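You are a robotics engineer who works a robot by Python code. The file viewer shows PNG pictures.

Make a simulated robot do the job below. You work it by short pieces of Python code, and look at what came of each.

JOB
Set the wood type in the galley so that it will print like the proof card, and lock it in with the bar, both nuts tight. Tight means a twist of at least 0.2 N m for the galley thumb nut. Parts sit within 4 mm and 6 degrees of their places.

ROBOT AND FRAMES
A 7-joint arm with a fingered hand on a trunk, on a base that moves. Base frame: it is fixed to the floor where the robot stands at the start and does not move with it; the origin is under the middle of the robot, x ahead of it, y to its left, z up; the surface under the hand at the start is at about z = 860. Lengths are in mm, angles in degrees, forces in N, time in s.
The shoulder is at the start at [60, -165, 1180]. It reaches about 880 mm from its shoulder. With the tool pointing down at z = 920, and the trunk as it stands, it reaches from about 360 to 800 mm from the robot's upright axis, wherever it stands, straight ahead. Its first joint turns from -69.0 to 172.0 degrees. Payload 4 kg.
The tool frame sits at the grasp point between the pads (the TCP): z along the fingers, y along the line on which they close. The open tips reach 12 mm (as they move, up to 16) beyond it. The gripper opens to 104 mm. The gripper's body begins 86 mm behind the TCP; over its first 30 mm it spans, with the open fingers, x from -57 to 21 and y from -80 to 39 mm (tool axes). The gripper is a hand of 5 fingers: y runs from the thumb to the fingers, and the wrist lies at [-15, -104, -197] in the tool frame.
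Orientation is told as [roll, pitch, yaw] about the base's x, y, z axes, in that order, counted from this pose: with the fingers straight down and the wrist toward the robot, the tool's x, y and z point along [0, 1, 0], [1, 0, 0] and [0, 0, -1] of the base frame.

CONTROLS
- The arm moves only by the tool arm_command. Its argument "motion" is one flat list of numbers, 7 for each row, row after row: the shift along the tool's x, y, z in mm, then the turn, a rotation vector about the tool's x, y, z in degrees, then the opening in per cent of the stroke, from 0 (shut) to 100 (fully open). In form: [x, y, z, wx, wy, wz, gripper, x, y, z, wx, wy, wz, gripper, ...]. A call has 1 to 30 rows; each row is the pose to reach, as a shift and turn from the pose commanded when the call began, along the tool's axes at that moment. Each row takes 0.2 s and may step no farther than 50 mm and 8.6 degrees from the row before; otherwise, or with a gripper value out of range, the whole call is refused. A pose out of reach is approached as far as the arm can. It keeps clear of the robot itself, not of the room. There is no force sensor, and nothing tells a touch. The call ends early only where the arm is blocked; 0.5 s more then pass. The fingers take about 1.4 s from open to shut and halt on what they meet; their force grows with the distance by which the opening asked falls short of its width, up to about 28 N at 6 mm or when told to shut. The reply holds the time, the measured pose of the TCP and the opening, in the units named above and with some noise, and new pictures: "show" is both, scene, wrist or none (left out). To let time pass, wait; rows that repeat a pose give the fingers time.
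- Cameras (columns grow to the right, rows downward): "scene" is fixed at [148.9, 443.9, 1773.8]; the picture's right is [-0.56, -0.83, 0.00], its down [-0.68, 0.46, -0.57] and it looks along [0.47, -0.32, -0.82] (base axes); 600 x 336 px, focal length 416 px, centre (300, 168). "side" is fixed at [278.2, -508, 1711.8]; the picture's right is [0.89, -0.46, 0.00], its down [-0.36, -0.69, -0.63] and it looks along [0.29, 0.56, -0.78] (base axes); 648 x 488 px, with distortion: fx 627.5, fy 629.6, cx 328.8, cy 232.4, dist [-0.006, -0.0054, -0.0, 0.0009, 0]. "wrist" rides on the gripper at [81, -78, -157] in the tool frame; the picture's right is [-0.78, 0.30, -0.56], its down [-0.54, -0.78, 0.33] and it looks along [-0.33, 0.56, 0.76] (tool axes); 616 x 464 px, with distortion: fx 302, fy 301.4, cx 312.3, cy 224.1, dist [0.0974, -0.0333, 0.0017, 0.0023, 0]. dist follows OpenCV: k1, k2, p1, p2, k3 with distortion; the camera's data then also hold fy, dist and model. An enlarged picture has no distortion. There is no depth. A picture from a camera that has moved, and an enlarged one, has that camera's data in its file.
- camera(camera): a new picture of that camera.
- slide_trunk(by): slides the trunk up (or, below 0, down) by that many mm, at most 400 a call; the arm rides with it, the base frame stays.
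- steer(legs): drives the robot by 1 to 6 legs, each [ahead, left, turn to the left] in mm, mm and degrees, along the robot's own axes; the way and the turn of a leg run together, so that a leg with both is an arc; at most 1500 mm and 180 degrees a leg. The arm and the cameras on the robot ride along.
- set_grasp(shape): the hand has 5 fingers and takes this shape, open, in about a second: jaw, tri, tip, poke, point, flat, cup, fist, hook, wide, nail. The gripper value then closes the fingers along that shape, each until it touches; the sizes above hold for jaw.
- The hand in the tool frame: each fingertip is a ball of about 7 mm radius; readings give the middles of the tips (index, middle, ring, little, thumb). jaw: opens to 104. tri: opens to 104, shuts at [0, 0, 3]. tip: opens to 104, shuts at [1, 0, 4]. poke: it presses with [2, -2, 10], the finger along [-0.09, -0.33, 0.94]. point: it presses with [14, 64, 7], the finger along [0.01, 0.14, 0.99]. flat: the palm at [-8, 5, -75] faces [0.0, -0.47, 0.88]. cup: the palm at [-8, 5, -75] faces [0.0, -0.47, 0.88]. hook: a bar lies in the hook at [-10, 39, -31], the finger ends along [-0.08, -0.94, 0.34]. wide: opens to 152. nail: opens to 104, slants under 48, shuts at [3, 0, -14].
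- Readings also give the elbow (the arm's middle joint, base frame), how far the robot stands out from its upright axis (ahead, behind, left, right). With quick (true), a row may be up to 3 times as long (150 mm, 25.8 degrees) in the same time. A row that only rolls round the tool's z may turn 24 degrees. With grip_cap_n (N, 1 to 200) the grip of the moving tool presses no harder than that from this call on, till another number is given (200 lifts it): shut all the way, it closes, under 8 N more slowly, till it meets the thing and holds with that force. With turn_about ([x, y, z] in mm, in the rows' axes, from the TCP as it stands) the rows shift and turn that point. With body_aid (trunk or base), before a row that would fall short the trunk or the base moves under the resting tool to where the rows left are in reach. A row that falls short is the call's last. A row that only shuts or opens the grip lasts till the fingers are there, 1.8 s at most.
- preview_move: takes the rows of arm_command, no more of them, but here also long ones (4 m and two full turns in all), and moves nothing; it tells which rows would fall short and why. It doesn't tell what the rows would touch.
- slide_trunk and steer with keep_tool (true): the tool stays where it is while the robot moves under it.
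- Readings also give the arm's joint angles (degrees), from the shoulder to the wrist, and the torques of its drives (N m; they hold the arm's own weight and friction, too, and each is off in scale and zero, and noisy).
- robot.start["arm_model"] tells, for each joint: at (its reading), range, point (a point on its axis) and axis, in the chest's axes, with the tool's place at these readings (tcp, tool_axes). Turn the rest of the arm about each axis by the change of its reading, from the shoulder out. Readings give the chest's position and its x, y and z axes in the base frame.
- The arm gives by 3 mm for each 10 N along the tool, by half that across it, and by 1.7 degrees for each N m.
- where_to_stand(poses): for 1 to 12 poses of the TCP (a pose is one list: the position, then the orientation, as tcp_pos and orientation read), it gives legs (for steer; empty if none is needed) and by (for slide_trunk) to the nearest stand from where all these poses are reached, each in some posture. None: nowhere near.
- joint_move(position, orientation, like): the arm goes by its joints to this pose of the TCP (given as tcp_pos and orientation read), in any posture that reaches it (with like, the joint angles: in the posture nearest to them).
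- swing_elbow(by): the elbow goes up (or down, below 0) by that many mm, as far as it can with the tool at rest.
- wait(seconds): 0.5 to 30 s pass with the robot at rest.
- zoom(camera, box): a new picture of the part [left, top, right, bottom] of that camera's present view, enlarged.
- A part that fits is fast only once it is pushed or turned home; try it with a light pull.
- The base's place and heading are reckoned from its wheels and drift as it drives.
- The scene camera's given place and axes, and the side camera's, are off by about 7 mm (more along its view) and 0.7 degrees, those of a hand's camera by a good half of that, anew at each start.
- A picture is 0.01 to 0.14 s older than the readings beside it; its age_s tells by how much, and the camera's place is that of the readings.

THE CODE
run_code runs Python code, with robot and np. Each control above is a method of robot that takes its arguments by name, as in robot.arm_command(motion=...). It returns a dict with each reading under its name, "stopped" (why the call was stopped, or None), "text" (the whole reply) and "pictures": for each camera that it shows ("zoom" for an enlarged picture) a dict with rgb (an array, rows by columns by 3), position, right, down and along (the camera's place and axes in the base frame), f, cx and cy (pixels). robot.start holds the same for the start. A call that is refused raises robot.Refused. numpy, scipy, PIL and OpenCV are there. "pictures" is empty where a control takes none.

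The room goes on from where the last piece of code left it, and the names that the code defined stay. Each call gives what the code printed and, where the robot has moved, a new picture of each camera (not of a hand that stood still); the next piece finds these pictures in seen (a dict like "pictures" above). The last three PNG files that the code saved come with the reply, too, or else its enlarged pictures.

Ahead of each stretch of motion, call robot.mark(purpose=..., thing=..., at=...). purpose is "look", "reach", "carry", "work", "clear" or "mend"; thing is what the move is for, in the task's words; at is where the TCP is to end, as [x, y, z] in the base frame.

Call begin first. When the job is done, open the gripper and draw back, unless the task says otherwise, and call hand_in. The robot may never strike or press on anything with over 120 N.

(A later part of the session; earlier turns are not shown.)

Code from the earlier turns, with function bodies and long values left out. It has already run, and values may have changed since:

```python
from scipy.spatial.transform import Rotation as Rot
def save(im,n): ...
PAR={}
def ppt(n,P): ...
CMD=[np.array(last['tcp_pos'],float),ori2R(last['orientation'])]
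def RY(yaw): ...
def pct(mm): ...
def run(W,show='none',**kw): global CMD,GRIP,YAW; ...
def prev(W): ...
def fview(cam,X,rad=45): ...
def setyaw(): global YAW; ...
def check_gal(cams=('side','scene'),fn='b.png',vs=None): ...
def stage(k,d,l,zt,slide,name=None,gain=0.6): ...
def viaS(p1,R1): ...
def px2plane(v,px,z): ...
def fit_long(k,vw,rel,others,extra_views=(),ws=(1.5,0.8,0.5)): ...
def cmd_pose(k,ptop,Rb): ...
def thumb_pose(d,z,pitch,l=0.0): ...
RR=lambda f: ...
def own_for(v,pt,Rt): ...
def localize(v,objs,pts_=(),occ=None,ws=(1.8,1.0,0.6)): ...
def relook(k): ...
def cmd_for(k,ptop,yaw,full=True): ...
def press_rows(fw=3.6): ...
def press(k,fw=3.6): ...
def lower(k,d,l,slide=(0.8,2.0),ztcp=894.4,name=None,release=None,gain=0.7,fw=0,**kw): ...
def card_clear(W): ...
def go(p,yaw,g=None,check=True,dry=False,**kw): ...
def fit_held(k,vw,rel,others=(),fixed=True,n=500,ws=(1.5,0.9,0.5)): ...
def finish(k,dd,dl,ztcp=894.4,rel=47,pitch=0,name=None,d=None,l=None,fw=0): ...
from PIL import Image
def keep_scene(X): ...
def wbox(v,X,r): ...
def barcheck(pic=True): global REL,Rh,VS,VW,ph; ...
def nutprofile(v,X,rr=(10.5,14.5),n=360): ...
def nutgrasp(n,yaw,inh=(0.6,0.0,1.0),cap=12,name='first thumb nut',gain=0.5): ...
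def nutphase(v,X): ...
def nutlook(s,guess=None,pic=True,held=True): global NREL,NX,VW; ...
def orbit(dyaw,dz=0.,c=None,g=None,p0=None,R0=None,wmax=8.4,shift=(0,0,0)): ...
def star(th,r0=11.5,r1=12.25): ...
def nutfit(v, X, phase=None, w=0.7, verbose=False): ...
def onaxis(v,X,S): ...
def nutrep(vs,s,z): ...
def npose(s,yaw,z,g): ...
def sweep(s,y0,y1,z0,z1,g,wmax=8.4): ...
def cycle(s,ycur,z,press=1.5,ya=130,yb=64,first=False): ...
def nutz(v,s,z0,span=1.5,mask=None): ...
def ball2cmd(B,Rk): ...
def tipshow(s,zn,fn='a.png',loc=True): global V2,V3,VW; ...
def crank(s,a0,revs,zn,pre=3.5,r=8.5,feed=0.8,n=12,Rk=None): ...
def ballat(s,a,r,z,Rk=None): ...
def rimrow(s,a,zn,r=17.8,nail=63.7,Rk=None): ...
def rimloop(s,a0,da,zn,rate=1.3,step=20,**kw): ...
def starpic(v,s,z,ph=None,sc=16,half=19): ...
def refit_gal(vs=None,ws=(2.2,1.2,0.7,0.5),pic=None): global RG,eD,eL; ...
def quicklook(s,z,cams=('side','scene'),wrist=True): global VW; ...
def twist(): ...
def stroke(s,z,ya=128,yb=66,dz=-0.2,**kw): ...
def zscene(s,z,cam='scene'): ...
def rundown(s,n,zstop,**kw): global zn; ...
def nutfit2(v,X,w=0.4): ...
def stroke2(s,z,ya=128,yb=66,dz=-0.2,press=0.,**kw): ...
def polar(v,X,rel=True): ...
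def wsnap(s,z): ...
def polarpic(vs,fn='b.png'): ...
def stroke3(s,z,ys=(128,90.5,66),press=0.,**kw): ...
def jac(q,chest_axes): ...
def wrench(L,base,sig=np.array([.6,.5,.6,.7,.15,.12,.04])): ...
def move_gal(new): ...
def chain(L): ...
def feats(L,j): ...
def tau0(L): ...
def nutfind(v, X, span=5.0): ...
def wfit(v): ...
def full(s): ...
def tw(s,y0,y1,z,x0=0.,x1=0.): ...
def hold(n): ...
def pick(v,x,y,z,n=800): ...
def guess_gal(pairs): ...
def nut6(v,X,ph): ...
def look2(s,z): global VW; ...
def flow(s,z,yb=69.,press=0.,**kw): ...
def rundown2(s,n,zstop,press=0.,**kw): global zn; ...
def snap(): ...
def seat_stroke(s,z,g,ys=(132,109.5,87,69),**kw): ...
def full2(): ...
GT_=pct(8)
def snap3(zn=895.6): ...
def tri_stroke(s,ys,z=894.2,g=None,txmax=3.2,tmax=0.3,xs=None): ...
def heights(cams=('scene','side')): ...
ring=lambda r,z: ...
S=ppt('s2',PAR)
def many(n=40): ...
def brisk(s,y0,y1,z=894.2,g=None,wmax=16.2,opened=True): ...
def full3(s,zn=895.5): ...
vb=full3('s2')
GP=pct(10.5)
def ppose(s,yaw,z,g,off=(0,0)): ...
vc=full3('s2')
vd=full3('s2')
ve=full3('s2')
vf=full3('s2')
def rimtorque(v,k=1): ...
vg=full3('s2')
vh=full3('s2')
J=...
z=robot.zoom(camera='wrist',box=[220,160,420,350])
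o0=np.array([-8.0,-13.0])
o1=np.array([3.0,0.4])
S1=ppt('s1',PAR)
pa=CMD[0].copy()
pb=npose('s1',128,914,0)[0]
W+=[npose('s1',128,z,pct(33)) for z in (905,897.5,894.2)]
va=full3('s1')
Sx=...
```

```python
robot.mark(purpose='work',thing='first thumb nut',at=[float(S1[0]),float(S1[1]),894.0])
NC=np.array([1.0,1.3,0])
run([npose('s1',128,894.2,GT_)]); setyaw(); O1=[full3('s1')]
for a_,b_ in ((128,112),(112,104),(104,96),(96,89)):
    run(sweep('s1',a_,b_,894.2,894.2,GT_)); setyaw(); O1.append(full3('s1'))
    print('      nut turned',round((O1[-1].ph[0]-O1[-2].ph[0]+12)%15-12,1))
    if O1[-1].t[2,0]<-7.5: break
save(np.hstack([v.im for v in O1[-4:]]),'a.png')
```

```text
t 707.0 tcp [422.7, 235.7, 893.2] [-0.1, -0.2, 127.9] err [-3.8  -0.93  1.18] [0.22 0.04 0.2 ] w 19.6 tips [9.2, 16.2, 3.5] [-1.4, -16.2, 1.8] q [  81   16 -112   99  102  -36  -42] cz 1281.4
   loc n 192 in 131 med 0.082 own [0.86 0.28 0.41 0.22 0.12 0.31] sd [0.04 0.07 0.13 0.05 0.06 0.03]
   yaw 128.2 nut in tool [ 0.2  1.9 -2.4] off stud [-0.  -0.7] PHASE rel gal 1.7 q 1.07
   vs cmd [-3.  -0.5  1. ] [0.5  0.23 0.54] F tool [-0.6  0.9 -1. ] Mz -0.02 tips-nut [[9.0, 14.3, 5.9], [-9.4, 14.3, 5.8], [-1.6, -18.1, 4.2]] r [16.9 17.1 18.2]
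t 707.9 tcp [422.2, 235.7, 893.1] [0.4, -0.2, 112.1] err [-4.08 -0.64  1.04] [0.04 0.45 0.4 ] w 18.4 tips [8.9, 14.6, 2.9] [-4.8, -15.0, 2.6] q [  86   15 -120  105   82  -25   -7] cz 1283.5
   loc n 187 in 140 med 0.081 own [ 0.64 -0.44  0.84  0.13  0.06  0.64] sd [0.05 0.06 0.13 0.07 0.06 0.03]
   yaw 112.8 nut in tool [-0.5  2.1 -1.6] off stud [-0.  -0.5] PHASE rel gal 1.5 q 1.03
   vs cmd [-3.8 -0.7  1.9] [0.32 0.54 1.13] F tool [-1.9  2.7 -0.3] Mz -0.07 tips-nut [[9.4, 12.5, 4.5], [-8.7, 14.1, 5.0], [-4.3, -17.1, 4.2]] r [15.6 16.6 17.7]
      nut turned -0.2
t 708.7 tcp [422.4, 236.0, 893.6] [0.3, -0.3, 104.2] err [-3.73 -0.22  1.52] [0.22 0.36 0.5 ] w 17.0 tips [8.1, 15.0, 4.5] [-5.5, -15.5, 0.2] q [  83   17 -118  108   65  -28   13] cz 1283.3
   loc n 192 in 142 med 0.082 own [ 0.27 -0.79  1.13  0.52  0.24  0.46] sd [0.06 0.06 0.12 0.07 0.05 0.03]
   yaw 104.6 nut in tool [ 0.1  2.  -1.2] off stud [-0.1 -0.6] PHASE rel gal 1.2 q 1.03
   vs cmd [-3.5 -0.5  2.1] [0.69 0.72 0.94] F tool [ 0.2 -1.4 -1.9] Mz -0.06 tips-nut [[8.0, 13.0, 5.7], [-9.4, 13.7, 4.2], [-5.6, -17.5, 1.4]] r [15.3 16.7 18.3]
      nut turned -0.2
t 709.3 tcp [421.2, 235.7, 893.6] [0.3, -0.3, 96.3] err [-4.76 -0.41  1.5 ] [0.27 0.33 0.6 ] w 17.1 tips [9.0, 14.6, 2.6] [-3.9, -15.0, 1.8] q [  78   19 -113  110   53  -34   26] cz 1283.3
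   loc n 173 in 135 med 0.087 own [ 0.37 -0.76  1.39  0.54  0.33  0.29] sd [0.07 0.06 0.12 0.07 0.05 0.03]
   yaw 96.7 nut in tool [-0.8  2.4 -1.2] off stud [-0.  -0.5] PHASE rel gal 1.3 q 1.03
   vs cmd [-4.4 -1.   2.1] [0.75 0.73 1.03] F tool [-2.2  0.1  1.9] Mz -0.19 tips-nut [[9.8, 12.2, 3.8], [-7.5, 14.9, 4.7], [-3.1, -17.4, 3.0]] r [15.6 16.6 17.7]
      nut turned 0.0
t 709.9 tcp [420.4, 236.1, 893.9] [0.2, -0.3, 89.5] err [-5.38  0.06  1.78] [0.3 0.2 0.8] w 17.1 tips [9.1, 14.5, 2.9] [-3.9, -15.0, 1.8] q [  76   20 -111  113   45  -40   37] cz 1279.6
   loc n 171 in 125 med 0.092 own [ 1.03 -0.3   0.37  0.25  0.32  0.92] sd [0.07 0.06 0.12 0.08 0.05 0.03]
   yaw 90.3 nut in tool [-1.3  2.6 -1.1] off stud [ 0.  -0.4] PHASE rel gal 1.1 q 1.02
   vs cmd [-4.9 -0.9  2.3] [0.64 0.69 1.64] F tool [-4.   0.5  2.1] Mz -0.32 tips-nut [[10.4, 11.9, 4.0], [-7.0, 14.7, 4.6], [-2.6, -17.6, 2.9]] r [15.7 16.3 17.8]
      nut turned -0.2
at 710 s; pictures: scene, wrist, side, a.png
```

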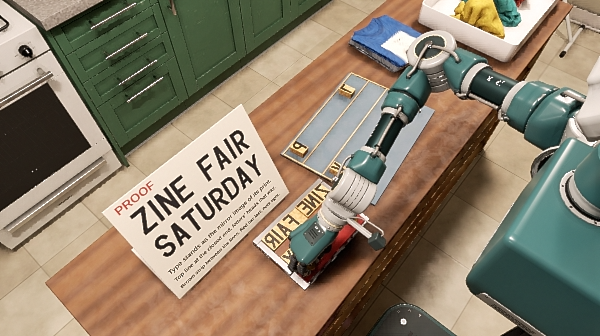

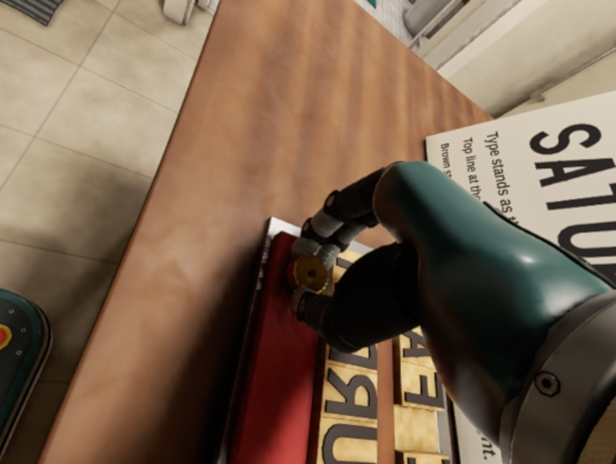

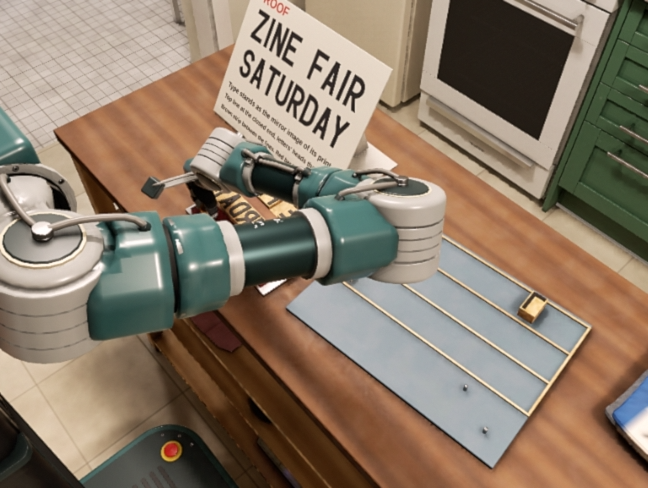

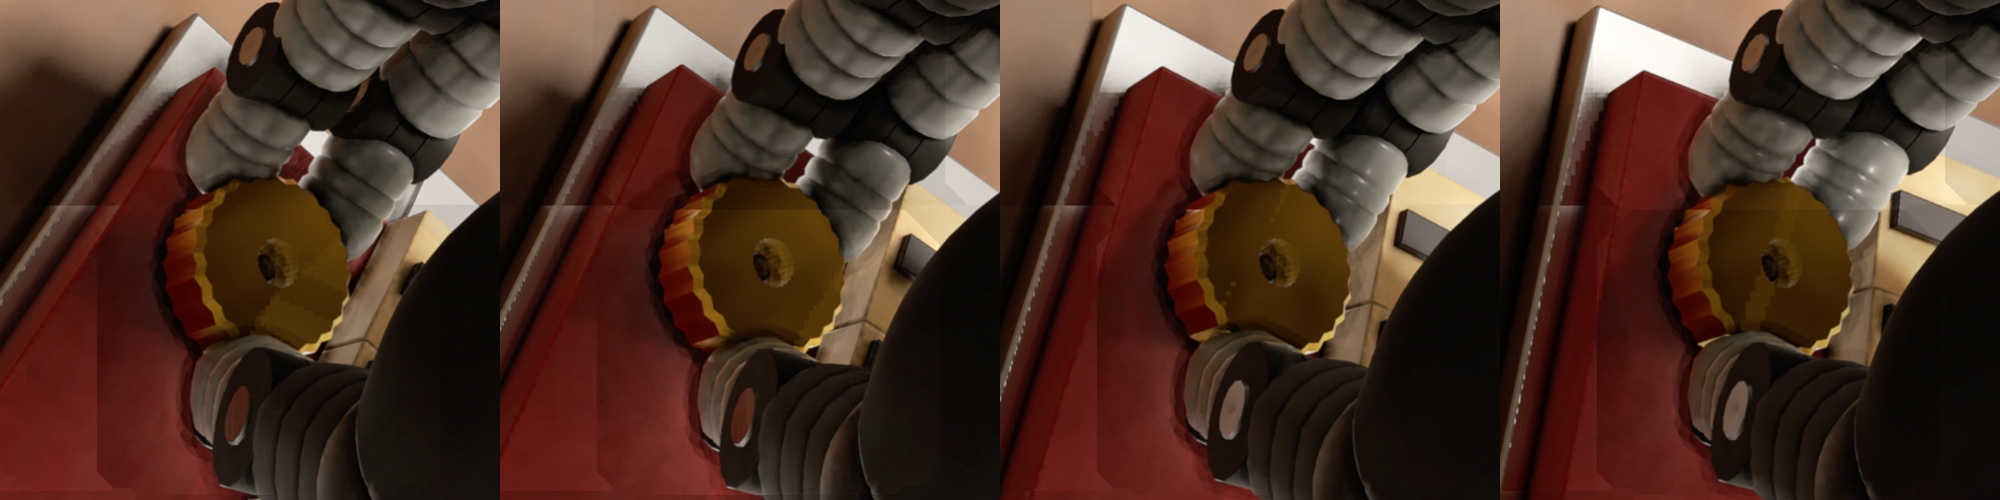

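```python
run(sweep('s1',89,83,894.2,894.2,GT_)); setyaw(); v0=full3('s1')
robot.mark(purpose='clear',thing='first thumb nut',at=[float(S1[0]),float(S1[1]),894.0])
run([(CMD[0],CMD[1],pct(28))]); v1=full3('s1')
print('spring back: pos (tool axes)',v0.R.T@(v0.p-v1.p),'rot (base)',np.degrees(Rot.from_matrix(v0.R@v1.R.T).as_rotvec()))
print('dtau',np.array(v0.L['joint torques'])-np.array(v1.L['joint torques']),'dq',np.array(v0.L['joint angles'])-np.array(v1.L['joint angles']))
print(wrench(v0.L,np.array(v1.L['joint torques'])))
save(np.hstack([v0.im,v1.im]),'a.png')
```

```text
t 710.6 tcp [420.5, 236.5, 894.1] [0.5, -0.2, 83.7] err [-5.13  0.51  1.96] [0.26 0.47 1.  ] w 16.8 tips [9.1, 14.5, 2.9] [-3.9, -15.0, 1.8] q [  73   21 -108  114   40  -45   44] cz 1279.6
   loc n 146 in 117 med 0.074 own [ 0.24 -0.24 -0.5   0.41  0.43  0.52] sd [0.07 0.06 0.11 0.08 0.06 0.04]
   yaw 84.3 nut in tool [-1.2  2.5 -0.6] off stud [-0.1 -0.5] PHASE rel gal 13.2 q 1.03
   vs cmd [-5.  -0.7  2.7] [0.82 0.89 1.62] F tool [-3.8  1.3  0.9] Mz -0.35 tips-nut [[10.3, 12.0, 3.5], [-7.7, 14.5, 4.6], [-2.7, -17.5, 2.4]] r [15.8 16.4 17.7]
t 712.0 tcp [420.7, 234.8, 894.6] [0.2, -0.2, 82.9] err [-4.93 -1.19  2.46] [0.22 0.17 0.2 ] w 32.4 tips [8.9, 20.2, 3.1] [-4.3, -21.3, 1.2] q [  73   21 -108  114   39  -46   44] cz 1280.4
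   loc n 155 in 118 med 0.093 own [1.08 0.28 1.08 0.08 0.32 0.33] sd [0.07 0.07 0.11 0.08 0.06 0.04]
   yaw 83.3 nut in tool [0.4 3.1 0. ] off stud [-0.2 -0.2] PHASE rel gal 13.5 q 1.05
   vs cmd [-3.6 -1.2  3.4] [0.44 0.59 0.61] F tool [-3.2  3.4  3.2] Mz -0.05 tips-nut [[8.5, 17.1, 3.1], [-8.3, 18.9, 3.3], [-4.7, -24.4, 1.2]] r [19.1 20.6 24.9]
spring back: pos (tool axes) [1.44 0.33 0.65] rot (base) [0.38 0.29 1.01]
dtau [ 0.52  0.73  0.41  0.38  0.01 -0.36  0.19] dq [ 0.2  0.  -0.2 -0.2  0.4  0.7 -0.7]
(array([ 0.38, -2.18,  2.36, -0.01, -0.02, -0.29]), array([0.69, 1.39, 1.74, 0.1 , 0.1 , 0.08]))
at 712 s; pictures: scene, wrist, side, a.png
```

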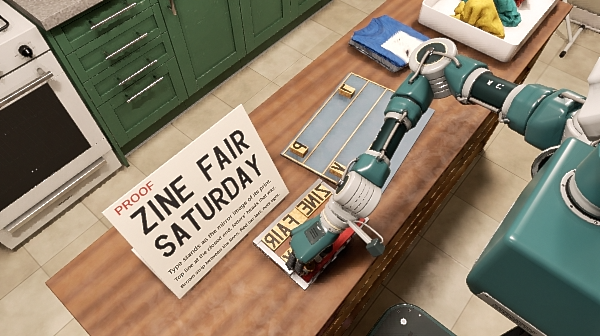

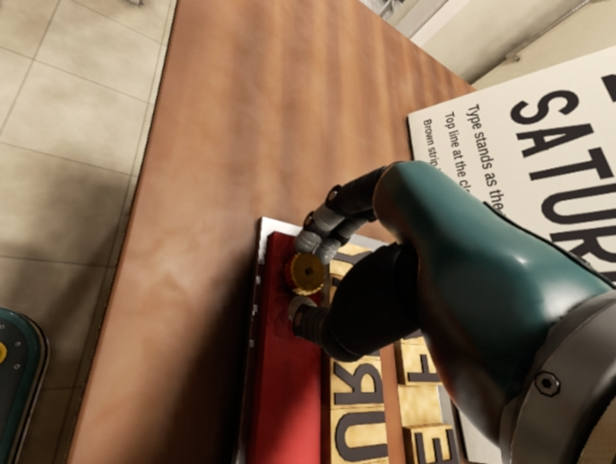

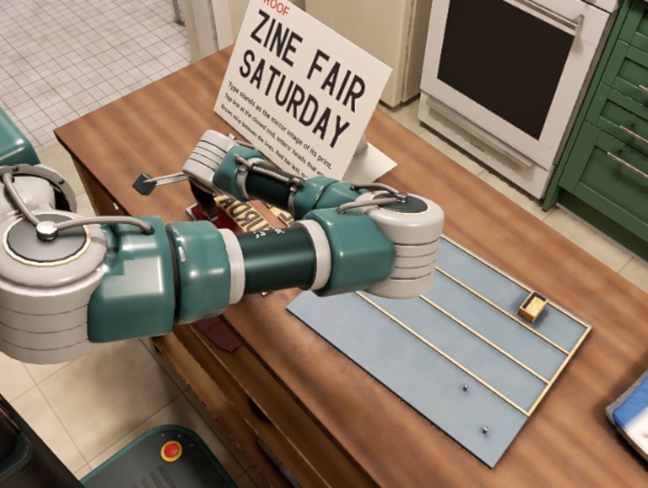

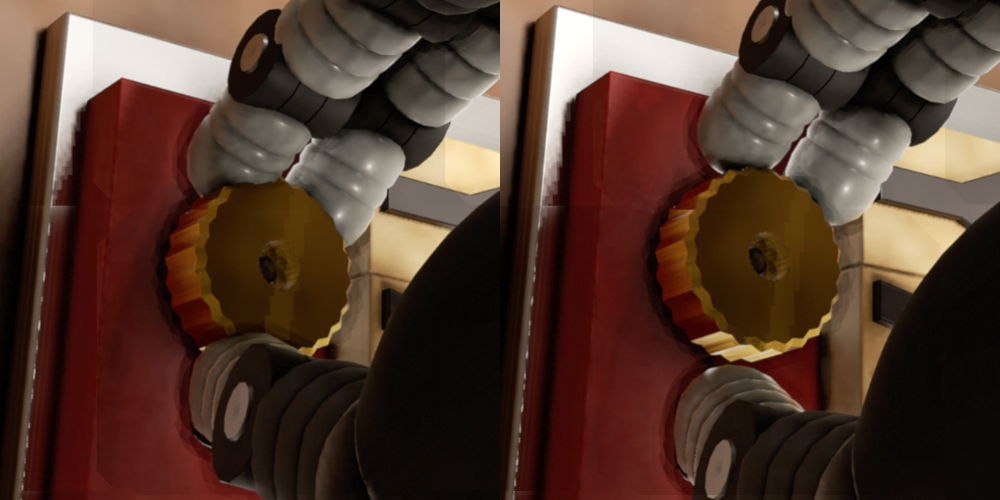

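```python
pa=CMD[0].copy(); pe=np.array([410.,20.,1010.])
robot.mark(purpose='clear',thing='first thumb nut',at=[float(x) for x in pe])
W=[(pa+[-0.5,0.8,3.5],CMD[1],pct(28)),(pa+[-0.5,0.8,12],CMD[1],pct(28)),(pa+[-0.5,0,28],CMD[1],pct(32))]
p1=pa+[-0.5,0,28]; pc=p1+[0,0,70]
for f in (0.15,0.3,0.44,0.57,0.69,0.8,0.9,0.97,1.0):
    W.append(((1-f)**2*p1+2*f*(1-f)*pc+f*f*pe,RY(82.7-8*f),min(100,pct(32)+110*f)))
print(card_clear(W),prev(W).split('\n')[0],np.linalg.norm(np.diff([w[0] for w in W],axis=0),axis=1).round())
if card_clear(W).min()>18 and prev(W).startswith('every row'):
    run(W); setyaw()
```

```text
[324. 217. 142.] would fall short: row 10, 11, 12 (row 10: joint 4 at its end (1 is at the shoulder); short by 26.0 mm and 1.0 degrees; the last pose is in reach with the trunk moved by 100.0 mm; with body_aid the robot looks for a place from which the rows are in reach) [ 8. 16. 20. 23. 27. 31. 34. 36. 37. 29. 13.]
at 712 s; pictures: scene, wrist, side
```

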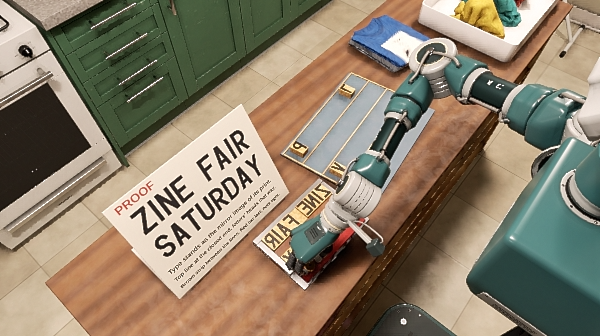

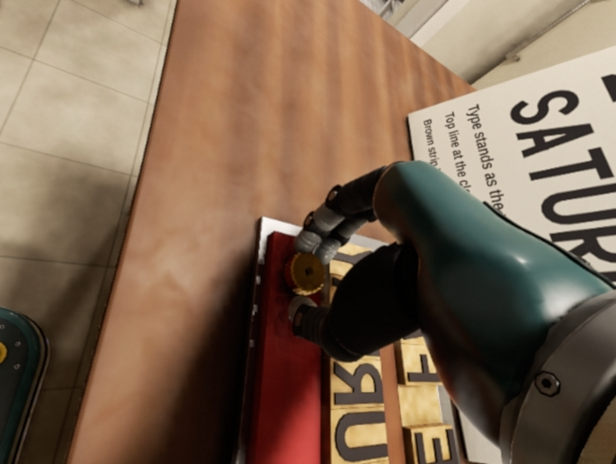

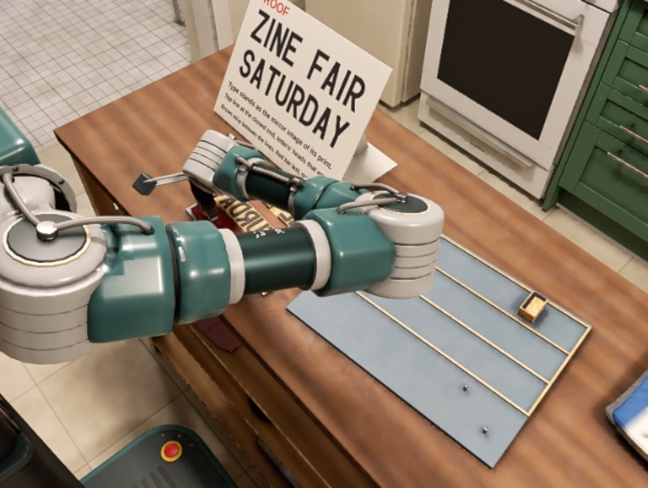

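```python
def retreat(pe,dy):
    W=[(pa+[-0.5,0.8,3.5],CMD[1],pct(28)),(pa+[-0.5,0.8,12],CMD[1],pct(28)),(pa+[-0.5,0,28],CMD[1],pct(32))]
    for f in (0.14,0.28,0.41,0.53,0.64,0.74,0.83,0.91,0.97,1.0):
        W.append(((1-f)**2*p1+2*f*(1-f)*pc+f*f*pe,RY(82.7+dy*f),min(100,pct(32)+110*f)))
    return W
for pe,dy in (([490.,-20,1000],-10),([510.,-20,990],-5),([520.,0,990],0)):
    pe=np.array(pe); W=retreat(pe,dy); tx=prev(W); st=np.linalg.norm(np.diff([w[0] for w in W],axis=0),axis=1).max()
    print(pe,card_clear(W),tx.split('\n')[0][:150],st)
    if card_clear(W).min()>30 and tx.startswith('every row') and st<50:
        robot.mark(purpose='clear',thing='first thumb nut',at=[float(x) for x in pe]); run(W); setyaw(); break
```

```text
[ 490.  -20. 1000.] [324. 217. 142.] every row is in reach 37.53978458033563
t 715.2 tcp [486.9, -21.0, 1002.6] [0.4, 0.2, 73.1] err [-3.1 -1.   2.6] [-0.07  0.44  0.4 ] w 96.5 tips [8.9, 57.3, 2.9] [-0.1, -58.9, 1.3] q [  91   74 -110  138   70  -40   10] cz 1281.6
at 715 s; pictures: scene, wrist, side
```

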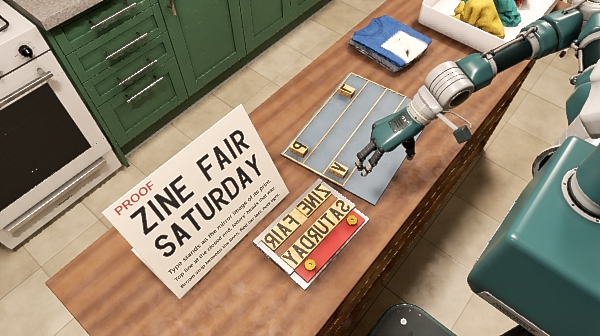

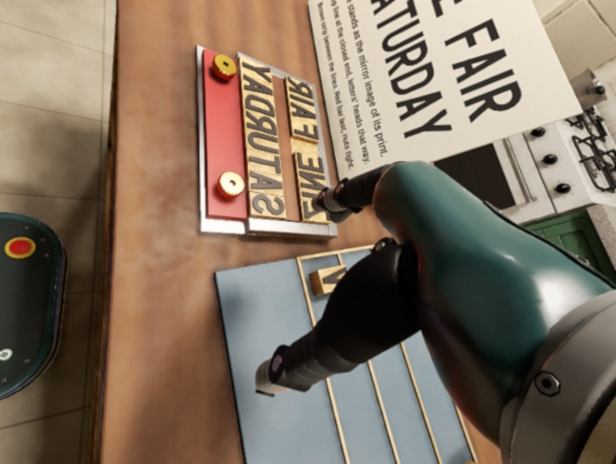

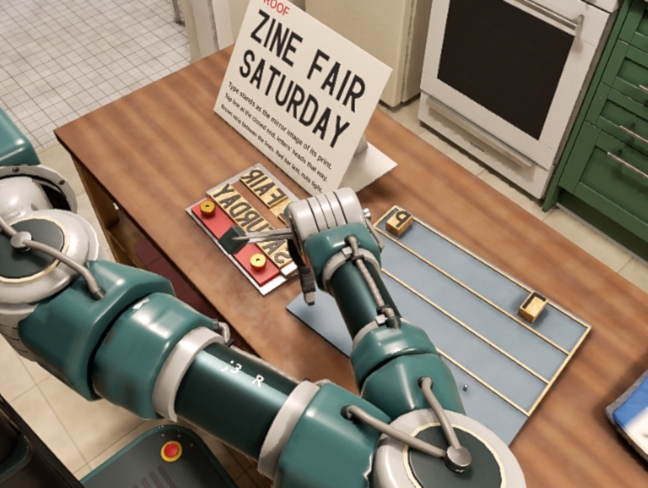

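```python
vs=refit_gal()
check_gal(cams=('scene',),fn='b.png')
heights()
z=robot.zoom(camera='scene',box=[80,90,400,310]); Image.fromarray(z['pictures']['zoom']['rgb']).save('a.png')
z=robot.zoom(camera='wrist',box=[160,30,420,250]); Image.fromarray(z['pictures']['zoom']['rgb']).save('c.png')
```

```text
galley 563.39 193.56 12.91 n 171 in 120 sd [0.02 0.03 0.02] s1 [422.16 238.17 891.58] s2 [455.69  91.89 891.58]
SPg depth 0.60..42.58 lat -12.52..11.37 yaw 0.05 (16, np.float64(0.04))
Zg depth 0.68..42.66 lat -104.68..-78.74 yaw 0.52 (array([0.01]), array([ 0.05, -0.06,  0.21]))
I1g depth 0.77..42.75 lat -78.60..-64.71 yaw 0.27 (array([0.01]), array([-0.05, -0.02,  0.05]))
Ng depth 0.75..42.73 lat -64.78..-38.84 yaw 0.10 (array([0.03]), array([ 0.09, -0.04,  0.12]))
Eg depth 0.70..42.68 lat -38.63..-12.70 yaw 0.20 (array([0.02]), array([0.13, 0.02, 0.13]))
Fg depth 0.65..42.63 lat 11.47..37.41 yaw 0.15 (array([0.01]), array([ 0.02, -0.02, -0.05]))
A1g depth 0.64..42.62 lat 37.45..63.38 yaw -0.03 (array([0.02]), array([ 0.04, -0.04, -0.16]))
I2g depth 0.67..42.65 lat 63.69..77.58 yaw 0.10 (array([0.]), array([ 0.06, -0.01, -0.06]))
R2g depth 0.55..42.53 lat 77.70..103.64 yaw 0.01 (array([0.02]), array([ 0.08,  0.01, -0.19]))
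STg depth 43.24..64.59 lat -102.79..105.14 yaw 0.01 (22, np.float64(0.07))
Sg depth 65.04..107.02 lat -104.40..-78.47 yaw -0.09 (array([0.02]), array([-0.16,  0.02,  0.04]))
A2g depth 65.16..107.13 lat -77.87..-51.94 yaw -0.74 (array([0.01]), array([-0.34,  0.52, -0.95]))
Tg depth 65.09..107.06 lat -51.73..-25.80 yaw -0.57 (array([0.01]), array([-0.28,  0.74, -0.61]))
Ug depth 64.94..106.92 lat -25.69..0.25 yaw -0.71 (array([0.02]), array([-0.09,  0.73, -1.  ]))
R1g depth 64.88..106.86 lat 0.40..26.33 yaw -0.41 (array([0.02]), array([-0.1 ,  0.79, -0.33]))
Dg depth 64.83..106.80 lat 26.35..52.29 yaw -0.68 (array([0.01]), array([ 0.16,  0.73, -0.77]))
A3g depth 64.76..106.73 lat 52.36..78.29 yaw -0.78 (array([0.01]), array([ 0.1 ,  0.65, -0.87]))
Yg depth 64.73..106.71 lat 78.78..104.72 yaw -0.03 (array([0.01]), array([0.2 , 0.21, 0.81]))
BARg depth 107.67..146.86 lat -105.14..104.20 yaw -0.14 (42, np.float64(0.04))
s1 scene star [895.55   0.14] q 1.01 phase rel 13.4 bore (array([895.68,   0.1 ]), np.float64(3.3), np.float64(0.06))
s1 side star [895.57  -0.13] q 0.97 phase rel 13.2 bore (array([895.74,  -0.11]), np.float64(3.33), np.float64(0.06))
s2 scene star [895.46   0.04] q 0.94 phase rel 9.2 bore (array([895.45,   0.03]), np.float64(3.32), np.float64(0.06))
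s2 side star [895.68   0.05] q 1.19 phase rel 9.1 bore (array([895.63,   0.06]), np.float64(3.31), np.float64(0.06))
at 727 s; pictures: b.png, a.png, c.png
```

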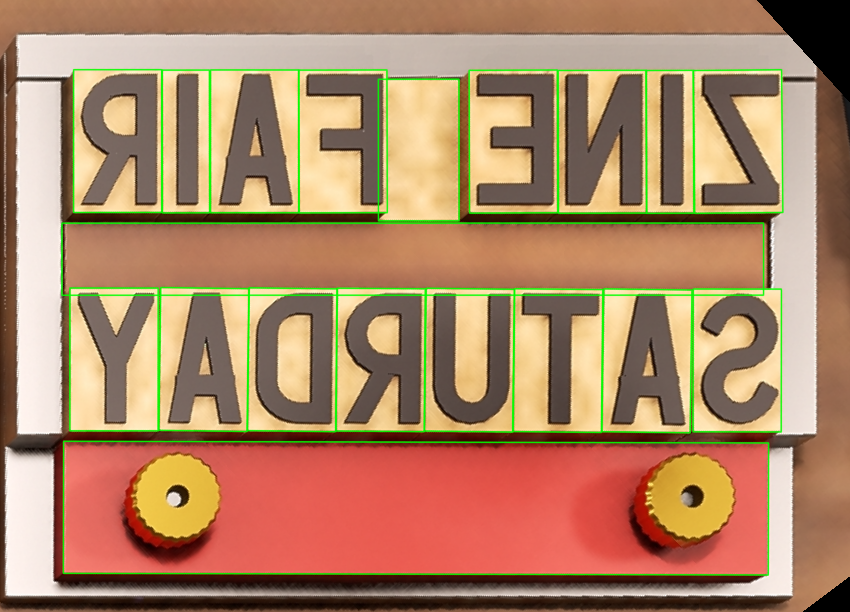

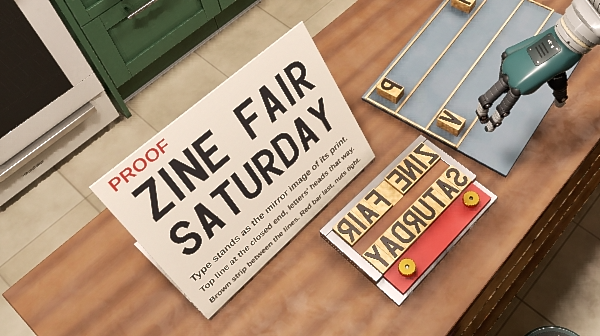

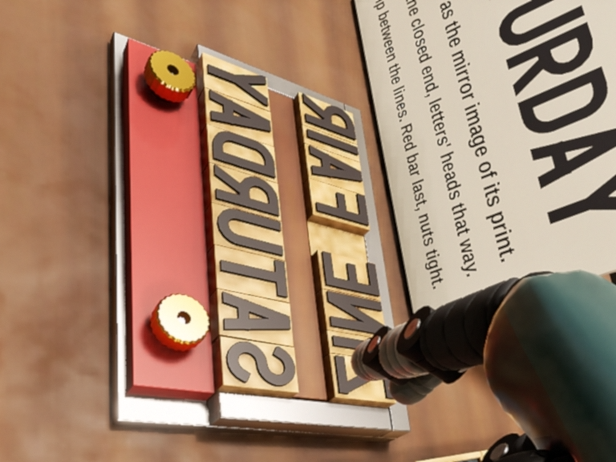

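Request:
hand_in()

```text
Handed in.
```

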